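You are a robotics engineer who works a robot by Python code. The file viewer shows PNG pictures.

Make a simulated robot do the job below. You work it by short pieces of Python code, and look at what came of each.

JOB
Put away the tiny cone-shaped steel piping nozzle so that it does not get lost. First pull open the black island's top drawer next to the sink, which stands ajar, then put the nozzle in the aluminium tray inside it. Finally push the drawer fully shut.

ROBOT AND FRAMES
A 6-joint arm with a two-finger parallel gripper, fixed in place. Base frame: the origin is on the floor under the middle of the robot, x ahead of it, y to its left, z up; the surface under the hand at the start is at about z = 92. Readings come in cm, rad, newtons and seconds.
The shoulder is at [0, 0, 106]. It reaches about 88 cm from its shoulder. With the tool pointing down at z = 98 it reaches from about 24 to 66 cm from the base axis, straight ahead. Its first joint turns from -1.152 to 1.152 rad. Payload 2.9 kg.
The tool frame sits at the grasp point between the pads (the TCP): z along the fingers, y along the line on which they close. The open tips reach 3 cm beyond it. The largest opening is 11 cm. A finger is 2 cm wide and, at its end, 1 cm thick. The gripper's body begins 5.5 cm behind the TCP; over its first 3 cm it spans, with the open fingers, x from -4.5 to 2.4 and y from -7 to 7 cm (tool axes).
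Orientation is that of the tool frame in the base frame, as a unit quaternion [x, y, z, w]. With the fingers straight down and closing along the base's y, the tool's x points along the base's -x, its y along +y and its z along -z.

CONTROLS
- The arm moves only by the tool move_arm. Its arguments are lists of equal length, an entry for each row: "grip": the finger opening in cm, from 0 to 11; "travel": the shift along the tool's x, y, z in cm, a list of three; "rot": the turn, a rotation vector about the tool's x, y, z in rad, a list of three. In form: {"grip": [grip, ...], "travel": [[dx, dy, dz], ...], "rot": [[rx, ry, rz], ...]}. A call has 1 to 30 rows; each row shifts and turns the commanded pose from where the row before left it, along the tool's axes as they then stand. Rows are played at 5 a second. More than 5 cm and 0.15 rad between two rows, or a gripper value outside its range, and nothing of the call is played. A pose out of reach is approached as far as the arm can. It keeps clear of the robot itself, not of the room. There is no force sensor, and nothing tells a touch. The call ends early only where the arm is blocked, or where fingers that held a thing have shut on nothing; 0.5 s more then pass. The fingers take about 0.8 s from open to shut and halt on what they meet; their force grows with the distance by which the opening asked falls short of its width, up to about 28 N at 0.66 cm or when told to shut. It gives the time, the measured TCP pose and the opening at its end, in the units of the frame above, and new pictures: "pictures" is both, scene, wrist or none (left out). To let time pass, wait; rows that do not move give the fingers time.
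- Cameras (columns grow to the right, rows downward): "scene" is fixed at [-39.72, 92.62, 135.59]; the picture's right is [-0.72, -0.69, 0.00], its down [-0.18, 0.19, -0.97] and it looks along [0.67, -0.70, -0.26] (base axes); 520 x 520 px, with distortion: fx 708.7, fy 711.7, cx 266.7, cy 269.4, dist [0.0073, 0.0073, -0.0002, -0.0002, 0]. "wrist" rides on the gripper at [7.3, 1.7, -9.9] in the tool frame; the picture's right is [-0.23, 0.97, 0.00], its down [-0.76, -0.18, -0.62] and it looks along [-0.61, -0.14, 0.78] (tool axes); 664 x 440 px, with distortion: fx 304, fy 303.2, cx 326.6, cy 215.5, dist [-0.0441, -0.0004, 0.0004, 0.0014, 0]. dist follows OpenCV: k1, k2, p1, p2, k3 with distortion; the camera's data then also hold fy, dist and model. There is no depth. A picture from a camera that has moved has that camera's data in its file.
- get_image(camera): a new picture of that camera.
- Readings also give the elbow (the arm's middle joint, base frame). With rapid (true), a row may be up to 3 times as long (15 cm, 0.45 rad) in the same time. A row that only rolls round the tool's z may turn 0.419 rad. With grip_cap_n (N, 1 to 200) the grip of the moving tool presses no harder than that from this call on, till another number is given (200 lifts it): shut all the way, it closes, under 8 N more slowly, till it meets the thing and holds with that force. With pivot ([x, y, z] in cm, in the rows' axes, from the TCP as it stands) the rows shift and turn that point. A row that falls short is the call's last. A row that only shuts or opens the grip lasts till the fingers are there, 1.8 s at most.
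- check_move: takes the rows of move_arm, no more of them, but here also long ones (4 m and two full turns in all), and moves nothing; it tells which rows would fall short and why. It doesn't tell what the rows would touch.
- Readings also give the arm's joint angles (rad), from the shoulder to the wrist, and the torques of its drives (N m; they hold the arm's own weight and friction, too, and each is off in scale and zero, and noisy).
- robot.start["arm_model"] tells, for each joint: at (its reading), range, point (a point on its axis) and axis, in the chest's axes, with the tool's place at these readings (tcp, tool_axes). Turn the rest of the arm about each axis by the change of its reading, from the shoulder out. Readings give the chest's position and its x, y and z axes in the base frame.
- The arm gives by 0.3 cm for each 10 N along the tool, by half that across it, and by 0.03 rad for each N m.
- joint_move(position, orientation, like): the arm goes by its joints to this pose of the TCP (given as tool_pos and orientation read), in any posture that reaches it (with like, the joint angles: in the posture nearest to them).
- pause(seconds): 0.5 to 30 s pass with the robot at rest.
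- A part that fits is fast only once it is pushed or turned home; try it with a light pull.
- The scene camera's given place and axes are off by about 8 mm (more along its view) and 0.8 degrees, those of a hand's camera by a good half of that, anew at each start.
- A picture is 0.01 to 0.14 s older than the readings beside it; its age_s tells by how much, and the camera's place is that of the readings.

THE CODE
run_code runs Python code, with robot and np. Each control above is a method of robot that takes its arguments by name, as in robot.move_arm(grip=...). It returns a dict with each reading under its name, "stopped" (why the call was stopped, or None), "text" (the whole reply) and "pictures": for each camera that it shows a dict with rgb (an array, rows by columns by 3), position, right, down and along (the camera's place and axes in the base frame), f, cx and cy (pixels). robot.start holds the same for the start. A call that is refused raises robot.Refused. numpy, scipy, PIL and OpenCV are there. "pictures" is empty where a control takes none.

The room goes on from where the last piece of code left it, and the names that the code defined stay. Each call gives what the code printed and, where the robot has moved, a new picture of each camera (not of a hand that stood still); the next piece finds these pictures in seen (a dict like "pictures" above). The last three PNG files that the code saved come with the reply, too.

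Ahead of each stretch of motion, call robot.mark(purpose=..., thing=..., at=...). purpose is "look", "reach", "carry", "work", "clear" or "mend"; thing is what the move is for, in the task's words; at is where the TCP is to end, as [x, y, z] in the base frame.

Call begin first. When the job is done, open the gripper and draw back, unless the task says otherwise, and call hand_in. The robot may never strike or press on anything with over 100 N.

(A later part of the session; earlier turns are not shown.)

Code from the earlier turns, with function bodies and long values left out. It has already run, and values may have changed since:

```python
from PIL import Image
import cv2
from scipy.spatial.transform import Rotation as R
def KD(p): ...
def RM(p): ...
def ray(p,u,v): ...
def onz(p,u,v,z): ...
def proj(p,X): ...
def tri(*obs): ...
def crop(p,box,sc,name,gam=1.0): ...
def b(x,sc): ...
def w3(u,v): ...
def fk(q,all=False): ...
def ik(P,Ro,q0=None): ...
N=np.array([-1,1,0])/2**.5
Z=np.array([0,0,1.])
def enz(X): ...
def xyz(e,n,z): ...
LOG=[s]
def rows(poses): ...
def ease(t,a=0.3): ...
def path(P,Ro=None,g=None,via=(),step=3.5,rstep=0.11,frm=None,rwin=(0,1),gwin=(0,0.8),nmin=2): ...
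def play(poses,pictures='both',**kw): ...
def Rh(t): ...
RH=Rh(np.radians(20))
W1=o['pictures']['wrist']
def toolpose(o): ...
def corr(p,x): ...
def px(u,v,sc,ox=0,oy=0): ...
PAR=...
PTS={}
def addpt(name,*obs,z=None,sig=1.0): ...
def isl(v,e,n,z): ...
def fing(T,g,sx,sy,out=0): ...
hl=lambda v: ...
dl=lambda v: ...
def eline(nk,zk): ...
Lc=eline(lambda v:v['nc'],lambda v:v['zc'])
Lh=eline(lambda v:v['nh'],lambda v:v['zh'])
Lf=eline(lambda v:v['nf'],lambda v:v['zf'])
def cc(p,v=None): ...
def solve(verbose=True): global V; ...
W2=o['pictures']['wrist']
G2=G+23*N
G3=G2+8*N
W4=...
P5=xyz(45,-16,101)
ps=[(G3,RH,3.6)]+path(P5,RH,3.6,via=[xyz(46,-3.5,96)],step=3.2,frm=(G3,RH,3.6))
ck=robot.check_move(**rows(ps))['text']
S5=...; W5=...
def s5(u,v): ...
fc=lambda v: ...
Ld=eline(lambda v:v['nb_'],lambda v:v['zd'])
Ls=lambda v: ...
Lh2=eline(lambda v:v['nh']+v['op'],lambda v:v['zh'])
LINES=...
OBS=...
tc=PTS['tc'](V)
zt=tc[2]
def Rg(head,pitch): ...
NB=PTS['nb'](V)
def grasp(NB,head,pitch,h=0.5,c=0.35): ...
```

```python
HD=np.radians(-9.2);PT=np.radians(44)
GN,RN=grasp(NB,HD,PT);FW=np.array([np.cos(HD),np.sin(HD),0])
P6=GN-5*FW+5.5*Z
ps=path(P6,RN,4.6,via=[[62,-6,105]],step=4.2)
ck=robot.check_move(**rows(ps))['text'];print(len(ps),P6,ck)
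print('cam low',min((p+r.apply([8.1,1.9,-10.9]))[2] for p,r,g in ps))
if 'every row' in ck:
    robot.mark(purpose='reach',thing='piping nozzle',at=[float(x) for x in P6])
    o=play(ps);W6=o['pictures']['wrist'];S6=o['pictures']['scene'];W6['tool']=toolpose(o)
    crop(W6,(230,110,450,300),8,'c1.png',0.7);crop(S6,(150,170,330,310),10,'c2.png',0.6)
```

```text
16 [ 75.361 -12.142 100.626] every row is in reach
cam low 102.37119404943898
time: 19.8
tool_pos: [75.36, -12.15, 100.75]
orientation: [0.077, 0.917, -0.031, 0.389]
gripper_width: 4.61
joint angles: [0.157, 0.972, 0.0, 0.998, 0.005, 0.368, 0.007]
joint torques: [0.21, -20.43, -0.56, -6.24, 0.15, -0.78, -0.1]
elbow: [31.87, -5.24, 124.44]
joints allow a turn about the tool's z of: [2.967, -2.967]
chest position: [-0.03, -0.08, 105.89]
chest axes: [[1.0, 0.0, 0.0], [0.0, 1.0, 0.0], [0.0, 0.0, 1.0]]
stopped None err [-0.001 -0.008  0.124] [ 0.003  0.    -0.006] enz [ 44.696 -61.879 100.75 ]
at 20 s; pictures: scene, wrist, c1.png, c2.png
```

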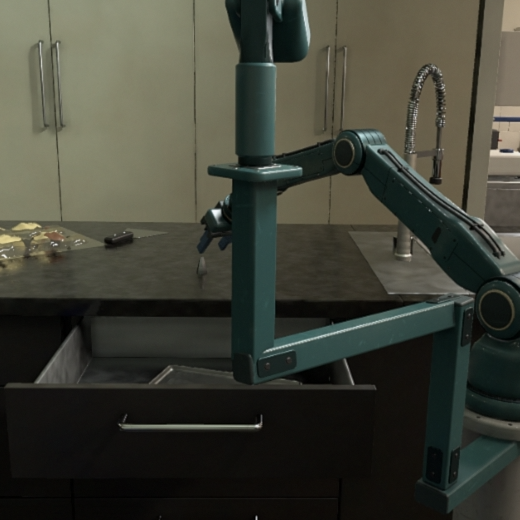

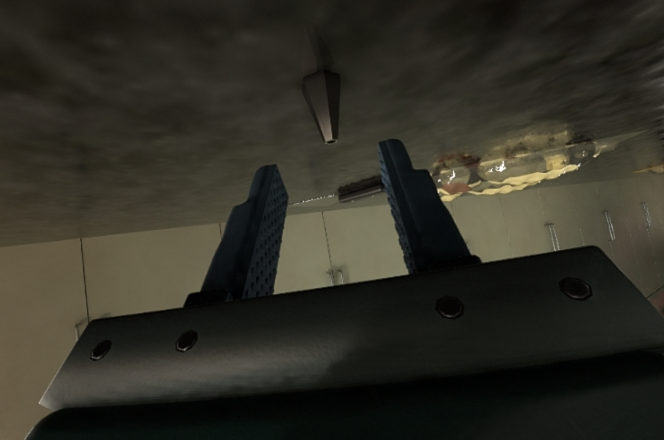

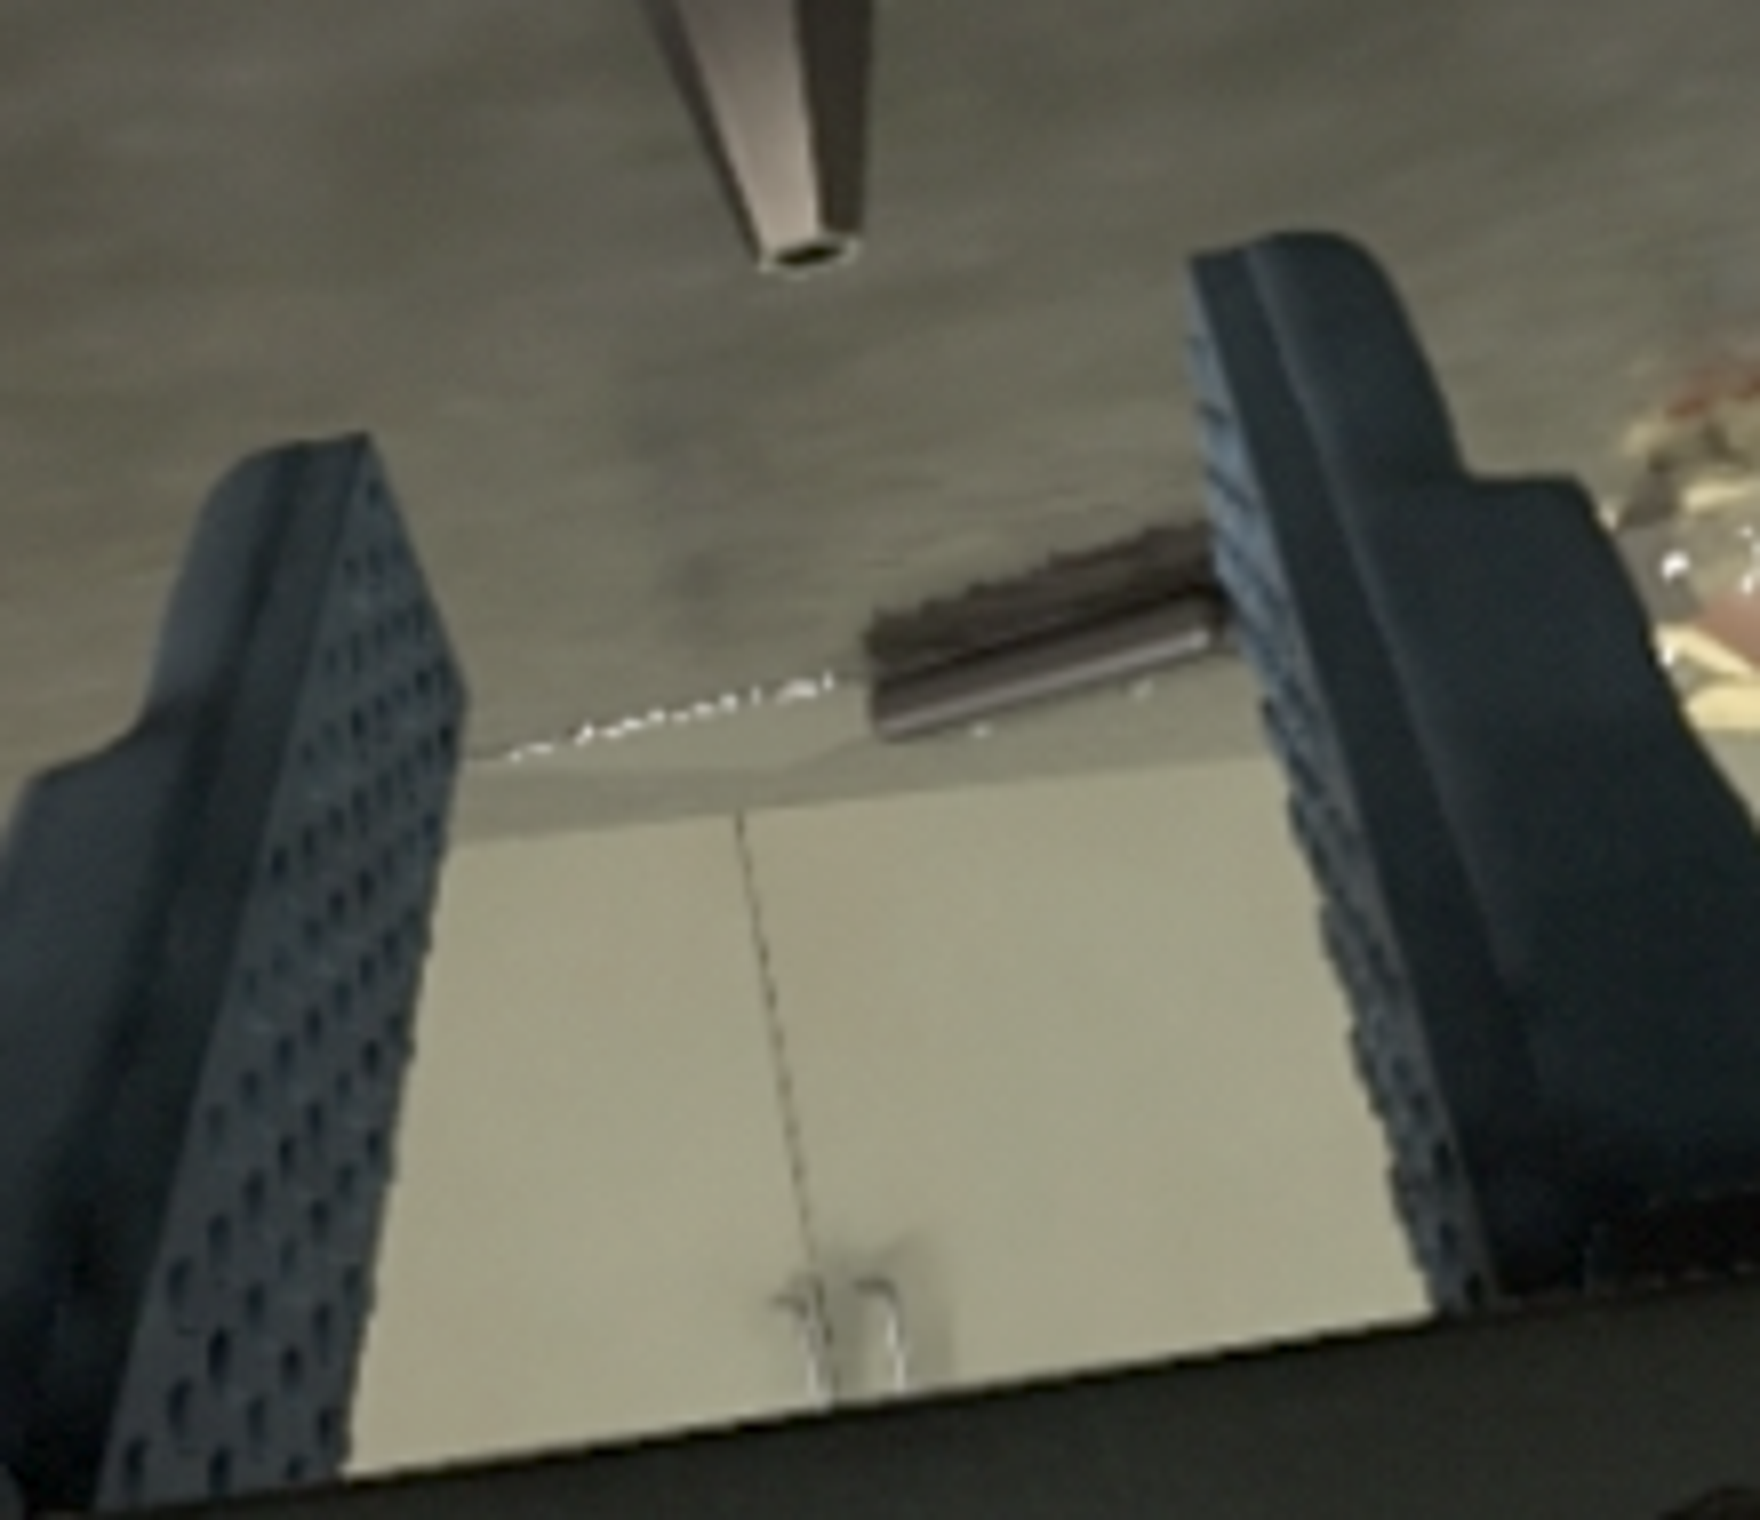

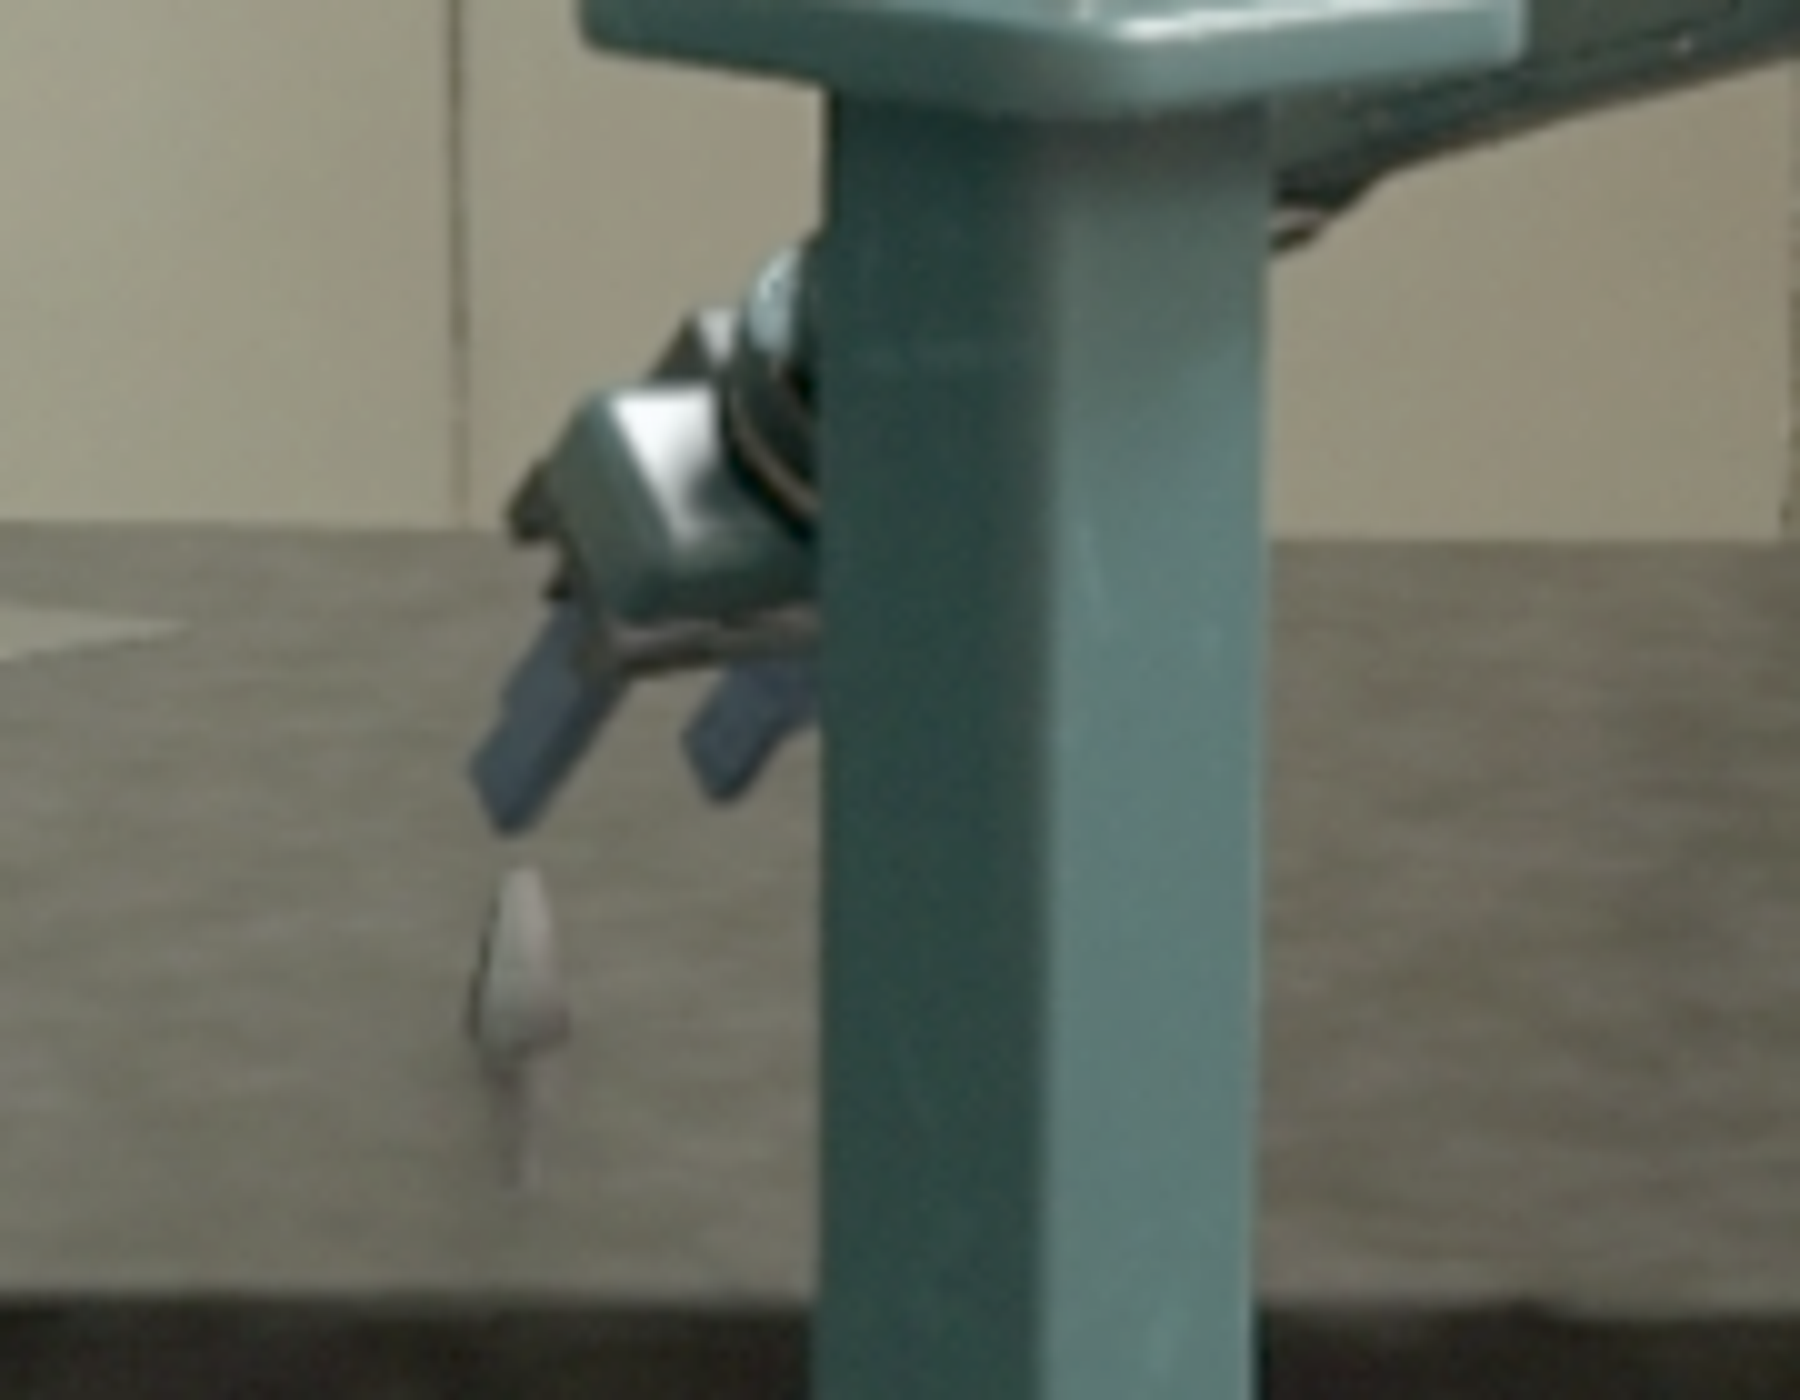

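```python
def w6(u,v): return px(u,v,8,230,110)
OBS.append((W6,w6(808,253),PTS['nt'],.7,'nt6'))
for sx,sy,uv in [(1,-1,(367,432)),(-1,-1,(468,692)),(1,1,(1188,258))]: OBS.append((W6,w6(*uv),fing(W6['tool'],4.61,sx,sy),1.5,'fing6'))
OBS.append((S6,px(512,838,10,150,170),fing(W6['tool'],4.61,1,1,.4),.7,'fS6'));OBS.append((S6,px(724,805,10,150,170),fing(W6['tool'],4.61,1,-1,.4),.7,'fS6'))
solve()
crop(W6,(280,50,370,155),14,'c1.png',0.55)
```

```text
fing [3.002 1.002]
fing [1.129 1.958]
fing [-1.193 -1.872]
fing [-1.406 -1.894]
fing [-1.294 -1.627]
nb5 [ 1.538 -0.501]
fing6 [-1.505  0.922]
fing6 [-1.855  0.395]
fing6 [-1.852  0.99 ]
front -1.47
bar2 1.5
bar2 1.93
front2 1.81
bar4 -1.58
cost 34.43830546203535 w0=-0.265±0.033, w1=-0.071±0.082, w2=0.419±0.099, w3=-0.003±0.002, w4=0.003±0.002, w5=0.002±0.002, s0=0.172±0.327, s1=0.038±0.321, s2=0.273±0.300, s3=0.004±0.002, s4=0.005±0.002, s5=-0.015±0.002, pad=0.069±0.024, tip=2.980±0.102, fw=0.930±0.019, yaw=-0.002±0.002, zc=91.941±0.115, nc=-46.342±0.103, zh=82.779±0.136, nh=-39.523±0.074, nf=-43.440±0.079, zf=87.549±0.115, eL=57.143±0.123, eR=34.877±0.208, dL=76.027±0.173, dR=16.247±0.096, th=1.749±0.073, sink0=41.305±0.099, sink1=-30.902±0.100, sink2=91.141±30.000, nb0=81.208±0.313, nb1=-13.111±0.214, nb2=89.688±30.000, nt0=81.172±0.321, nt1=-13.088±0.105, nt2=95.941±0.124, zd=73.927±0.239, nb_=-59.530±0.425, eD=72.954±0.241, op=31.004±0.057, tc0=74.972±0.432, tc1=2.024±0.261, tc2=75.115±0.267
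at 20 s; pictures: c1.png
```

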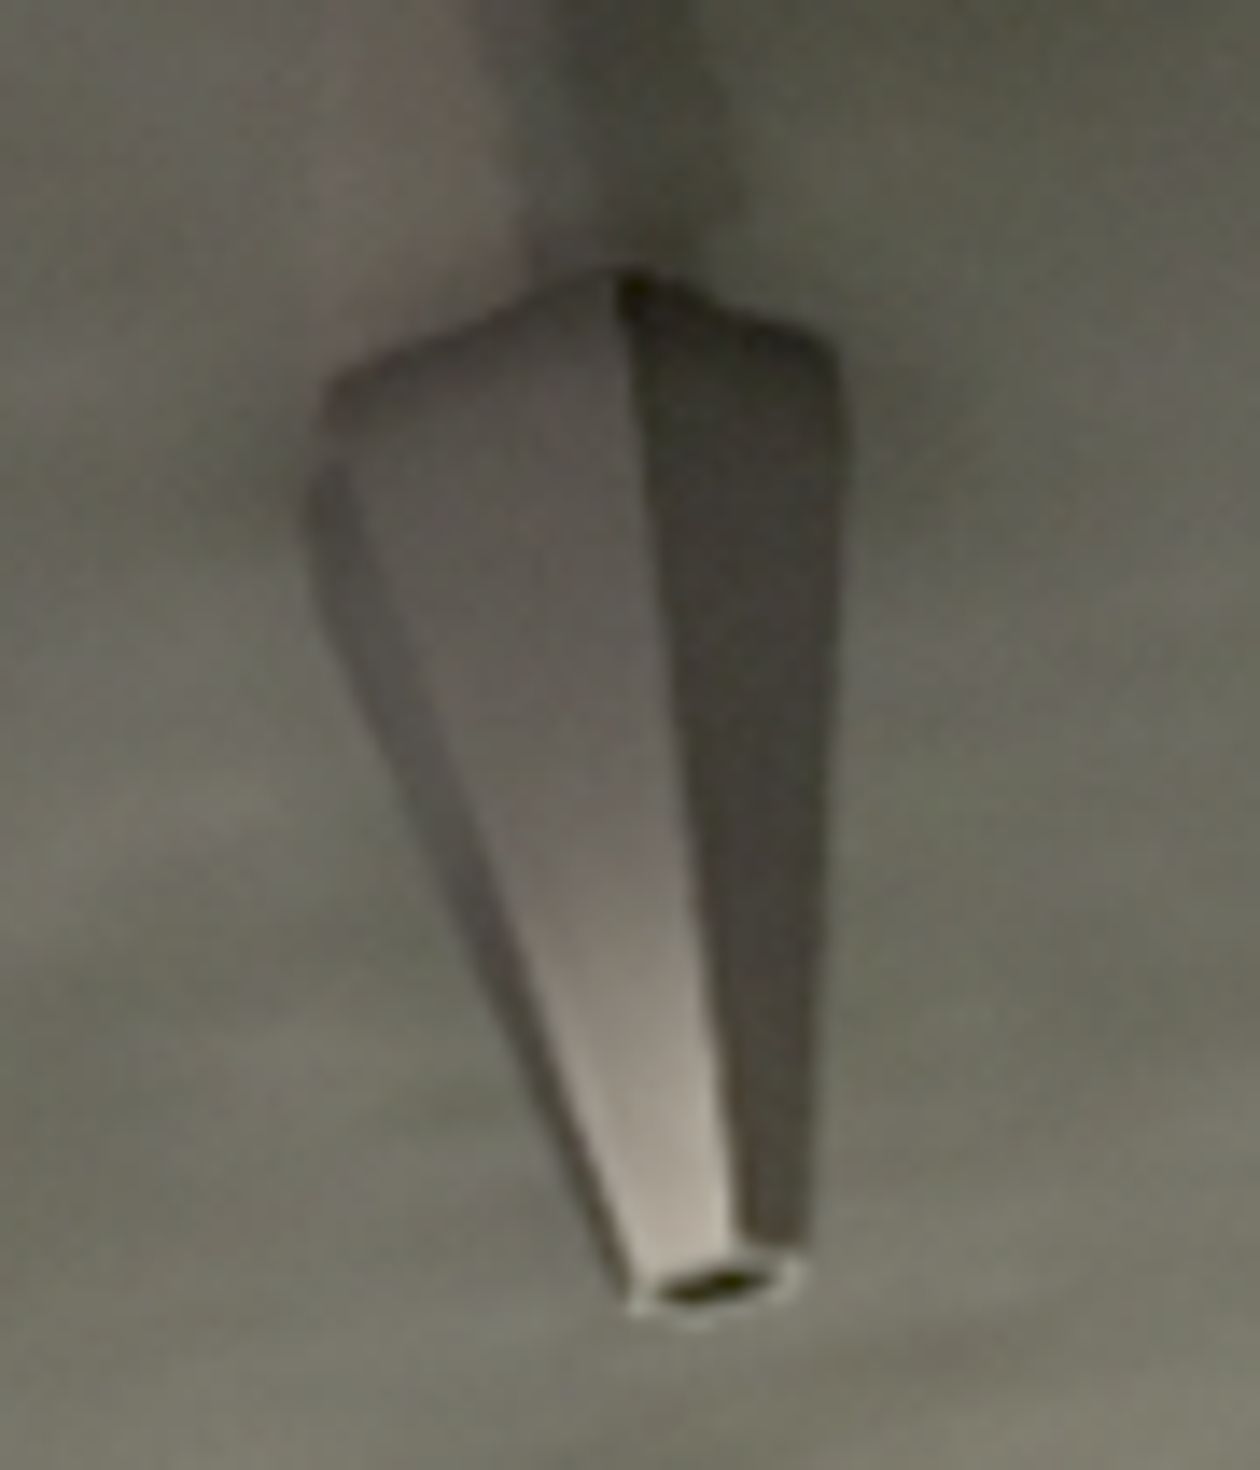

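```python
vs=np.array([onz(cc(W6),*px(*uv,14,280,50),V['zc']) for uv in [(305,560),(325,385),(615,267),(832,340)]])
print(vs,np.linalg.norm(np.diff(vs,axis=0),axis=1),(vs[0]+vs[3])/2,vs[1]+vs[3]-vs[2])
print(np.degrees(np.arctan2(*(vs-[81.2,-13.1,0])[:,1::-1].T)))
v1=np.array([onz(cc(W1),*px(*uv,14,0,150),V['zc']) for uv in [(618,318),(785,428),(888,562)]]);print(v1)
print(tri((cc(W6),*px(615,267,14,280,50)),(cc(W1),*px(785,428,14,0,150))))
```

```text
[[ 81.472 -14.474  91.941]
 [ 80.218 -13.839  91.941]
 [ 80.122 -12.477  91.941]
 [ 81.181 -11.834  91.941]] [1.406 1.366 1.238] [ 81.326 -13.154  91.941] [ 81.277 -13.196  91.941]
[ -78.811 -143.053  149.963   90.876]
[[ 80.274 -13.934  91.941]
 [ 80.257 -12.57   91.941]
 [ 81.234 -11.894  91.941]]
(array([ 80.033, -12.446,  92.018]), [0.02, 0.02])
at 20 s; pictures: none, as the robot has not moved
```

```python
NB=np.array([81.25,-13.14,91.97])
GN,RN=grasp(NB,HD,PT,h=0.45,c=0.35)
ps=path(GN,RN,4.6,step=1.6)
ck=robot.check_move(**rows(ps))['text'];print(len(ps),GN,ck)
def over(p,X,box,sc,name,gam=.6):
    a=(255*(p['rgb']/255.)**gam).astype(np.uint8)[box[1]:box[3],box[0]:box[2]];a=cv2.resize(a,None,fx=sc,fy=sc,interpolation=cv2.INTER_CUBIC)
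    for u,v in proj(cc(p),X): cv2.circle(a,(int((u+.5-box[0])*sc),int((v+.5-box[1])*sc)),4,(255,0,0),-1)
    Image.fromarray(a).save(name)
if 'every row' in ck:
    robot.mark(purpose='reach',thing='piping nozzle',at=[float(x) for x in GN])
    o=play(ps);W7=o['pictures']['wrist'];S7=o['pictures']['scene'];W7['tool']=toolpose(o)
    over(W7,[*vs,NB,NB+4*Z],(230,110,450,300),8,'c1.png');crop(S7,(150,170,330,310),10,'c2.png',0.6)
```

```text
7 [ 80.25  -12.978  95.123] every row is in reach
time: 21.5
tool_pos: [80.38, -13.05, 95.21]
orientation: [0.077, 0.917, -0.032, 0.389]
gripper_width: 4.61
joint angles: [0.159, 1.269, 0.0, 0.552, 0.005, 0.518, 0.003]
joint torques: [0.45, -22.35, -0.28, -6.71, 0.14, -0.81, -0.03]
elbow: [35.58, -5.57, 114.05]
joints allow a turn about the tool's z of: [2.967, -2.967]
chest position: [-0.03, -0.08, 105.89]
chest axes: [[1.0, 0.0, 0.0], [0.0, 1.0, 0.0], [0.0, 0.0, 1.0]]
stopped None err [ 0.13  -0.072  0.087] [ 0.001  0.    -0.006] enz [ 47.609 -66.065  95.21 ]
at 21 s; pictures: scene, wrist, c1.png, c2.png
```

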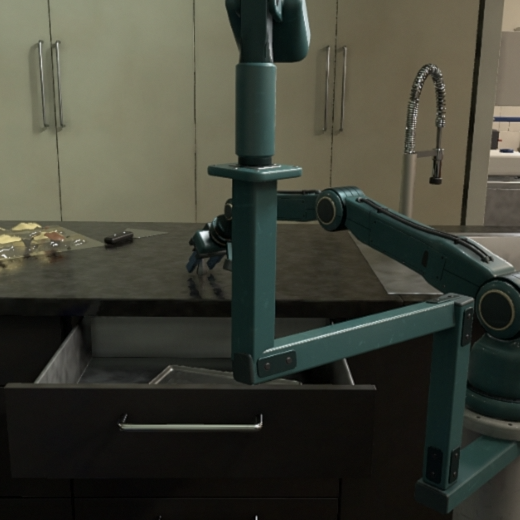

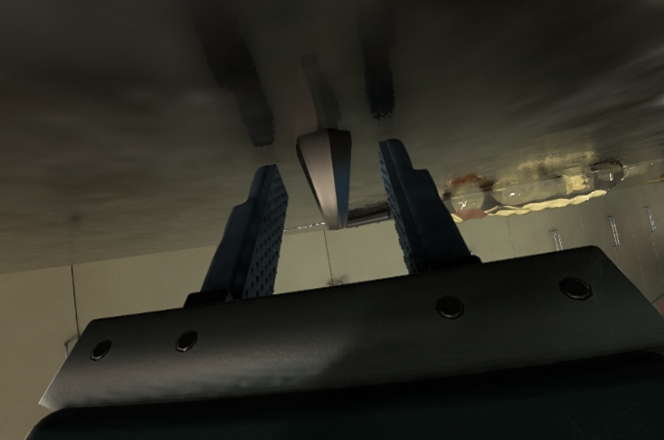

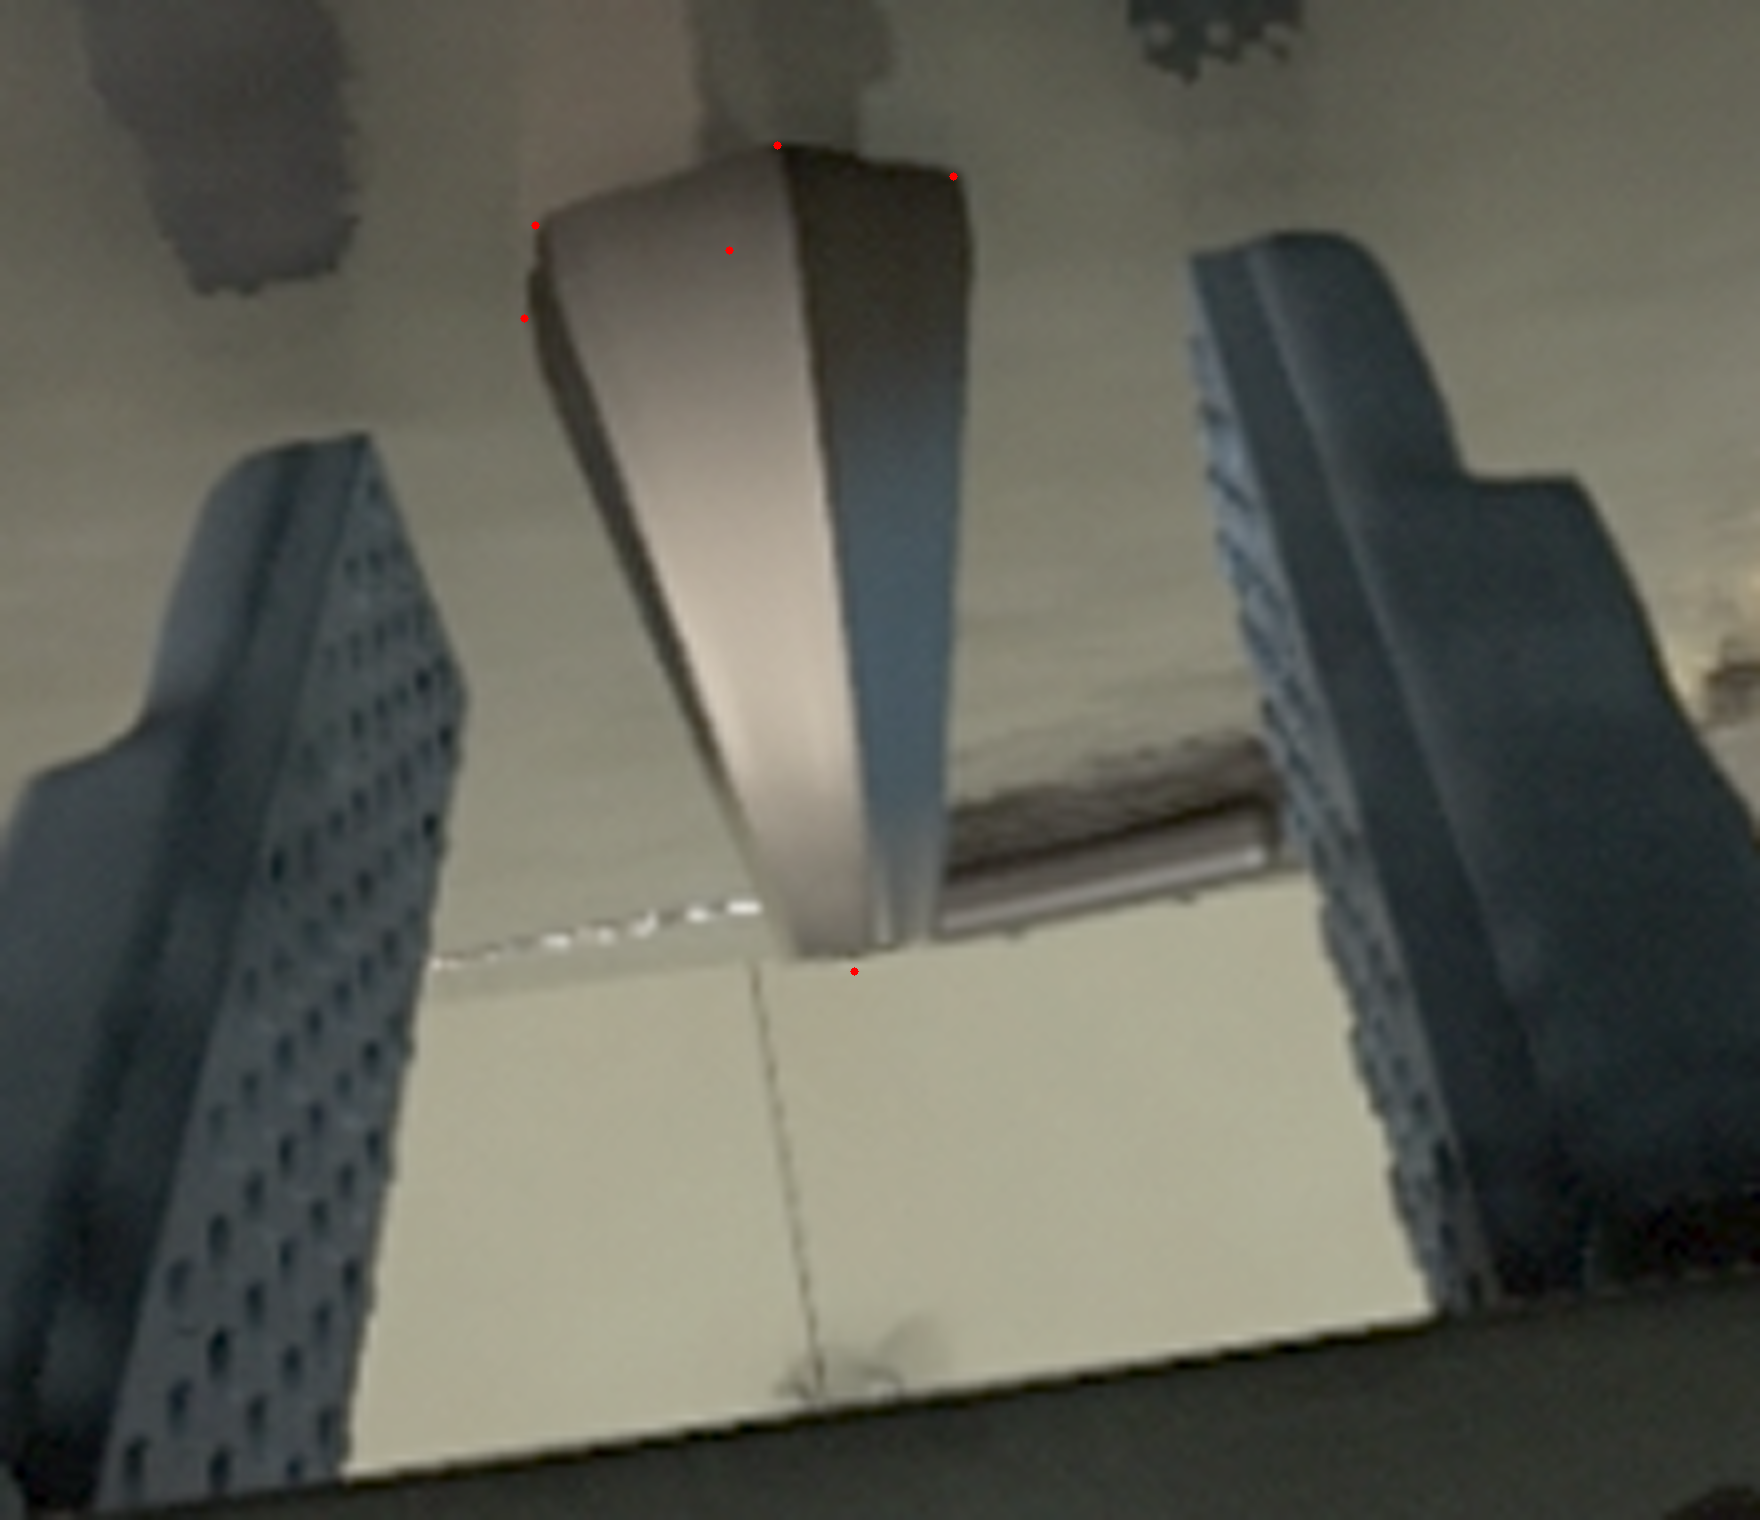

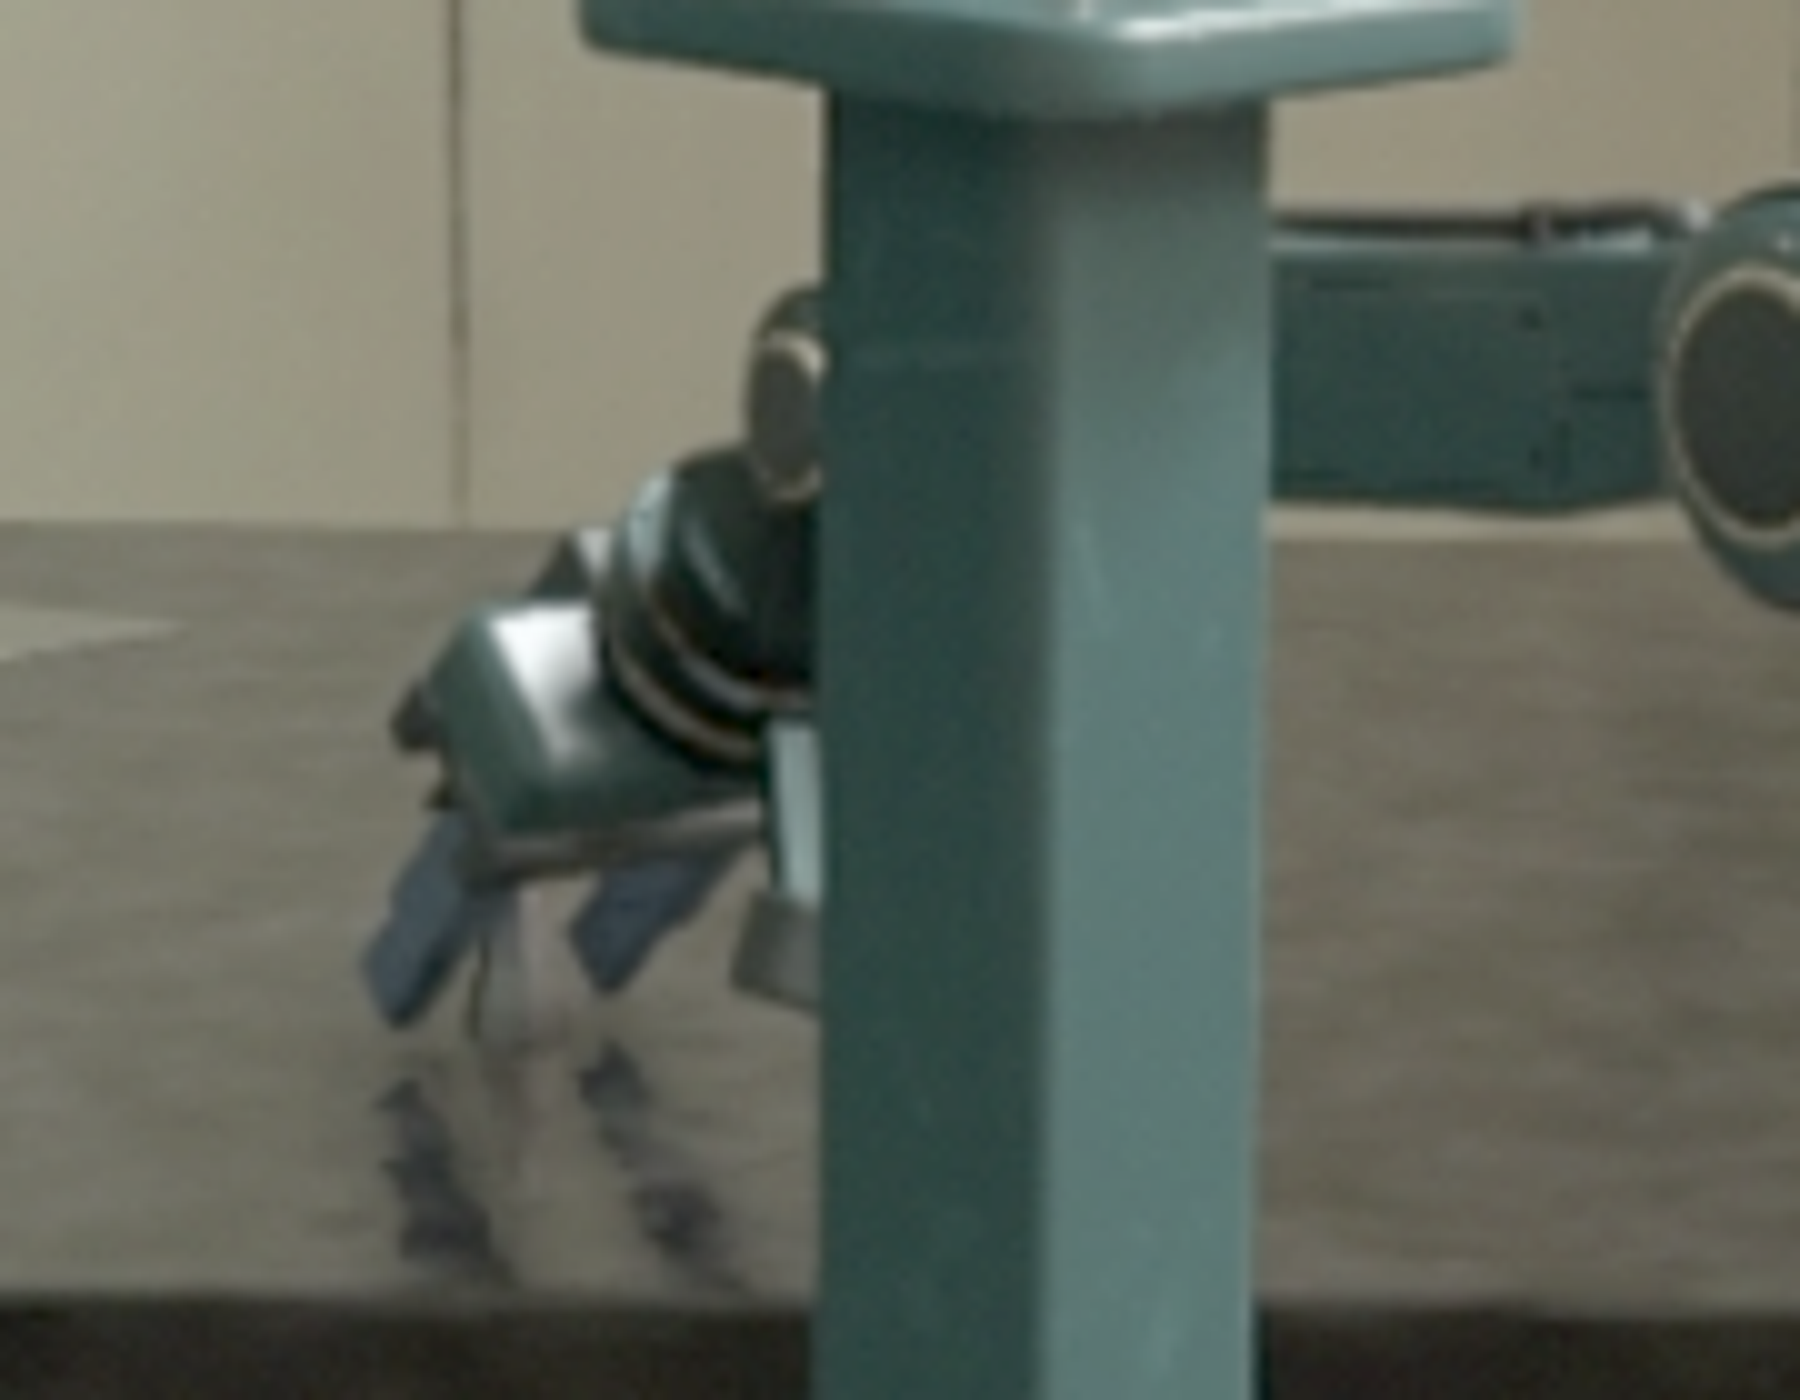

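```python
robot.mark(purpose='reach',thing='piping nozzle',at=[float(x) for x in GN])
o=play([(GN,RN,0.0)],grip_cap_n=7);W8=o['pictures']['wrist'];S8=o['pictures']['scene'];W8['tool']=toolpose(o)
over(W8,[*vs,NB,NB+4*Z],(230,110,450,300),8,'c1.png')
```

```text
time: 24.2
tool_pos: [80.38, -13.05, 95.21]
orientation: [0.077, 0.917, -0.032, 0.389]
gripper_width: 1.98
joint angles: [0.159, 1.269, 0.0, 0.553, 0.005, 0.518, 0.003]
joint torques: [0.41, -21.82, -0.15, -7.11, 0.03, -0.75, -0.05]
elbow: [35.58, -5.57, 114.05]
joints allow a turn about the tool's z of: [2.967, -2.967]
chest position: [-0.03, -0.08, 105.89]
chest axes: [[1.0, 0.0, 0.0], [0.0, 1.0, 0.0], [0.0, 0.0, 1.0]]
stopped None err [ 0.13  -0.072  0.087] [ 0.001  0.    -0.006] enz [ 47.609 -66.065  95.21 ]
at 24 s; pictures: scene, wrist, c1.png
```

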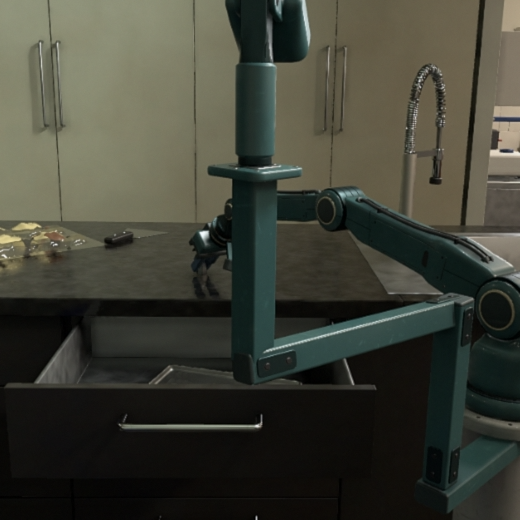

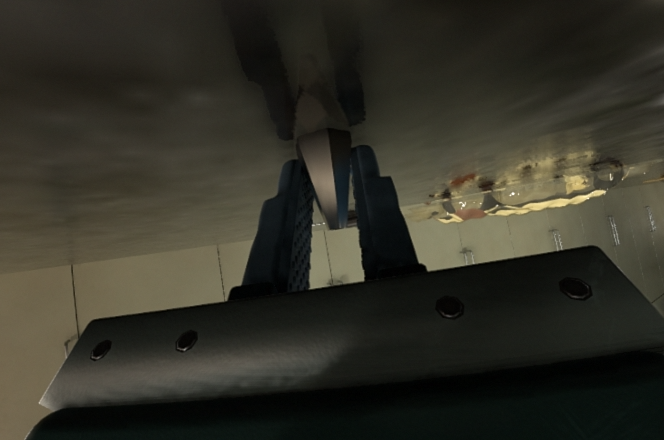

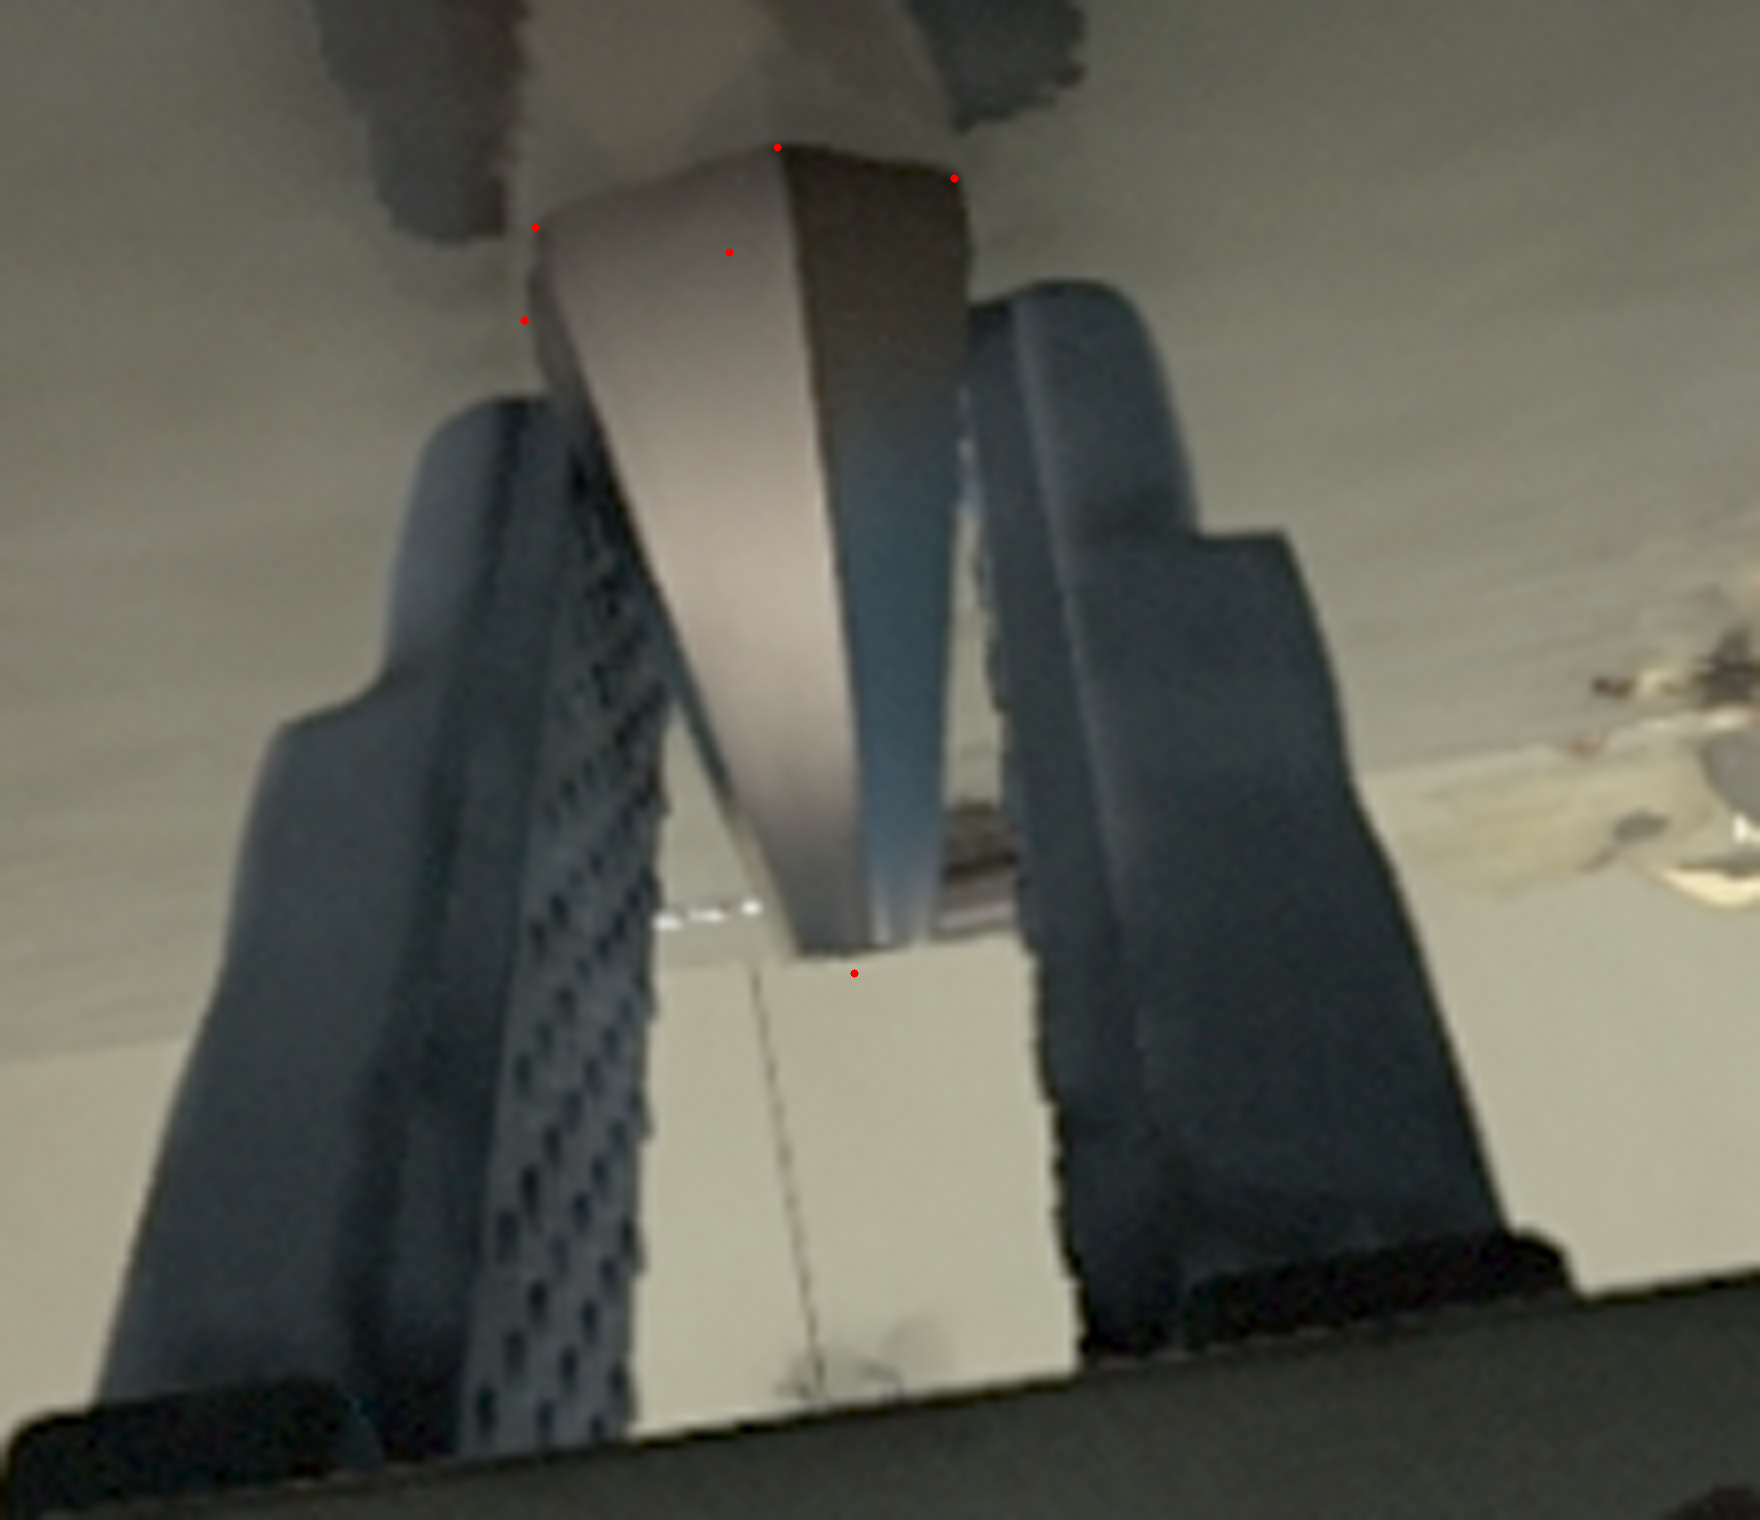

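```python
Tg,Rg_=W8['tool'];NT=Rg_.inv().apply(NB-Tg);print('nozzle base in tool',NT)
hand=np.array([[x,y,z] for x in(-2.6,2.6) for y in np.linspace(-7.3,7.3,7) for z in(-5.5,-8,-11)]+[[-4.8,y,z] for y in(-3,3) for z in(-7,-12)]+[[x,y,z] for x in(-1,1) for y in(-3.4,3.4) for z in(3,0,-3)]+[np.array([8.1,1.9,-10.9])+2*np.array(d) for d in np.r_[np.eye(3),-np.eye(3),[[.7,0,.7]]]]+[NT])
BOX={'counter':([-50,-140,88],[150,-46.3,92]),'front':([16,-15,72],[76,-12.4,87.6]),'sideR':([18,-60,72],[19.5,-14,86]),'floor':([18,-60,70],[74,-14,74.1])}
def clear(ps,BOX=BOX):
    out={k:(99,) for k in BOX};q=np.array(LOG[-1]['joint angles'])
    for i,(p,r,g) in enumerate(ps):
        q,er=ik(p,r,q);_,_,J=fk(q,True)
        arm=np.r_[np.linspace(J[3],J[4],8),np.linspace(J[4],J[5],3),np.linspace(J[5],J[6],3)]
        X=enz(np.r_[p+r.apply(hand),arm]);rad=np.r_[np.zeros(len(hand)),np.full(len(arm),4.2)]
        for k,(lo,hi) in BOX.items():
            d=np.linalg.norm(np.maximum(0,np.maximum(np.array(lo)-X,X-np.array(hi))),axis=1)-rad
            if d.min()<out[k][0]: out[k]=(round(float(d.min()),1),i,int(d.argmin()))
    return out,q
TGT=xyz(43.5,-36.5,74.2)
RP=Rg(np.radians(-8),PT)
PP=TGT-RP.apply(NT)
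P9=PP+5.5*Z
ps=path(P9,RP,0.0,via=[GN+7*Z-1*FW,[PP[0]+3,PP[1]-2,102],[PP[0]-2,PP[1]+2,102]],step=3.2)
print(len(ps),len(hand),PP,clear(ps),robot.check_move(**rows(ps))['text'],clear([(PP,RP,0)]))
print(np.array([enz(p+r.apply(NT)) for p,r,g in ps]))
```

```text
nozzle base in tool [1.723 0.052 2.88 ]
21 66 [55.695  5.02  77.44 ] ({'counter': (0.1, 0, 65), 'front': (7.3, 16, 59), 'sideR': (12.1, 20, 23), 'floor': (5.6, 20, 65)}, array([-0.209,  0.916,  0.   ,  1.957,  0.281, -0.487,  0.381])) every row is in reach ({'counter': (9.2, 0, 0), 'front': (5.8, 0, 76), 'sideR': (11.5, 0, 76), 'floor': (0.1, 0, 65)}, array([-0.211,  1.061,  0.   ,  1.899,  0.298, -0.569,  0.412]))
[[ 48.1   -66.56   92.127]
 [ 48.02  -66.307  92.82 ]
 [ 47.857 -65.556  93.786]
 [ 47.608 -64.161  94.782]
 [ 47.285 -62.146  95.68 ]
 [ 46.896 -59.555  96.436]
 [ 46.462 -56.536  97.001]
 [ 46.031 -53.458  97.329]
 [ 45.607 -50.364  97.43 ]
 [ 45.188 -47.271  97.278]
 [ 44.776 -44.213  96.795]
 [ 44.379 -41.276  95.82 ]
 [ 44.022 -38.703  94.109]
 [ 43.758 -36.935  91.571]
 [ 43.607 -36.124  88.59 ]
 [ 43.541 -35.955  85.87 ]
 [ 43.514 -36.046  83.641]
 [ 43.503 -36.209  81.913]
 [ 43.5   -36.361  80.682]
 [ 43.5   -36.464  79.945]
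 [ 43.5   -36.5    79.7  ]]
at 24 s; pictures: scene, wrist
```

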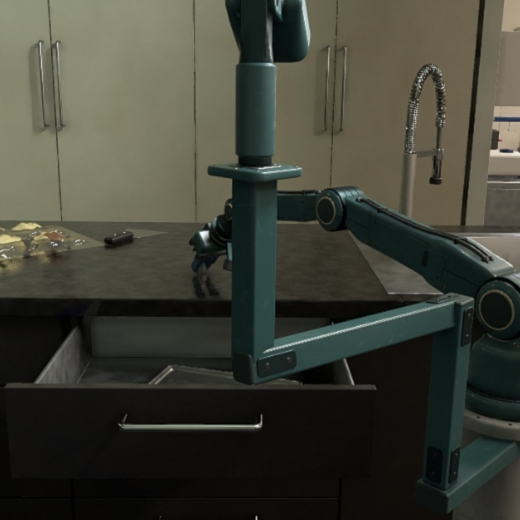

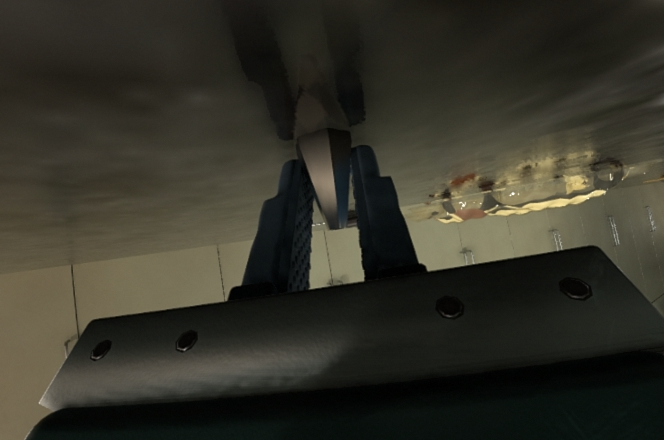

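```python
P9=PP+3.5*Z
ps=path(P9,RP,0.0,via=[GN+7*Z-1*FW,[PP[0]+3,PP[1]-2,102],[PP[0]-2,PP[1]+2,102]],step=3.2)
robot.mark(purpose='carry',thing='piping nozzle',at=[float(x) for x in PP])
o=play(ps);W9=o['pictures']['wrist'];S9=o['pictures']['scene'];W9['tool']=toolpose(o)
TR=[xyz(54.5,-51.6,75.13),xyz(60.3,-33,75.13),xyz(25.9,-43.4,75.13)]
over(W9,[*TR,TGT,fc(V),W9['tool'][0]+W9['tool'][1].apply(NT)],(0,0,664,330),3,'c1.png',.8);crop(S9,(100,270,360,420),7,'c2.png',0.6)
```

```text
time: 29.0
tool_pos: [55.96, 5.23, 80.96]
orientation: [0.064, 0.918, -0.027, 0.391]
gripper_width: 1.98
joint angles: [-0.211, 0.97, 0.0, 1.932, 0.29, -0.517, 0.396]
joint torques: [0.46, -16.02, -0.03, -3.3, 0.51, -0.74, -0.03]
elbow: [31.44, 6.63, 124.43]
joints allow a turn about the tool's z of: [2.618, -3.316]
chest position: [-0.03, -0.08, 105.89]
chest axes: [[1.0, 0.0, 0.0], [0.0, 1.0, 0.0], [0.0, 0.0, 1.0]]
stopped None err [0.265 0.21  0.02 ] [ 0.    -0.002  0.001] enz [ 43.268 -35.872  80.96 ]
at 29 s; pictures: scene, wrist, c1.png, c2.png
```

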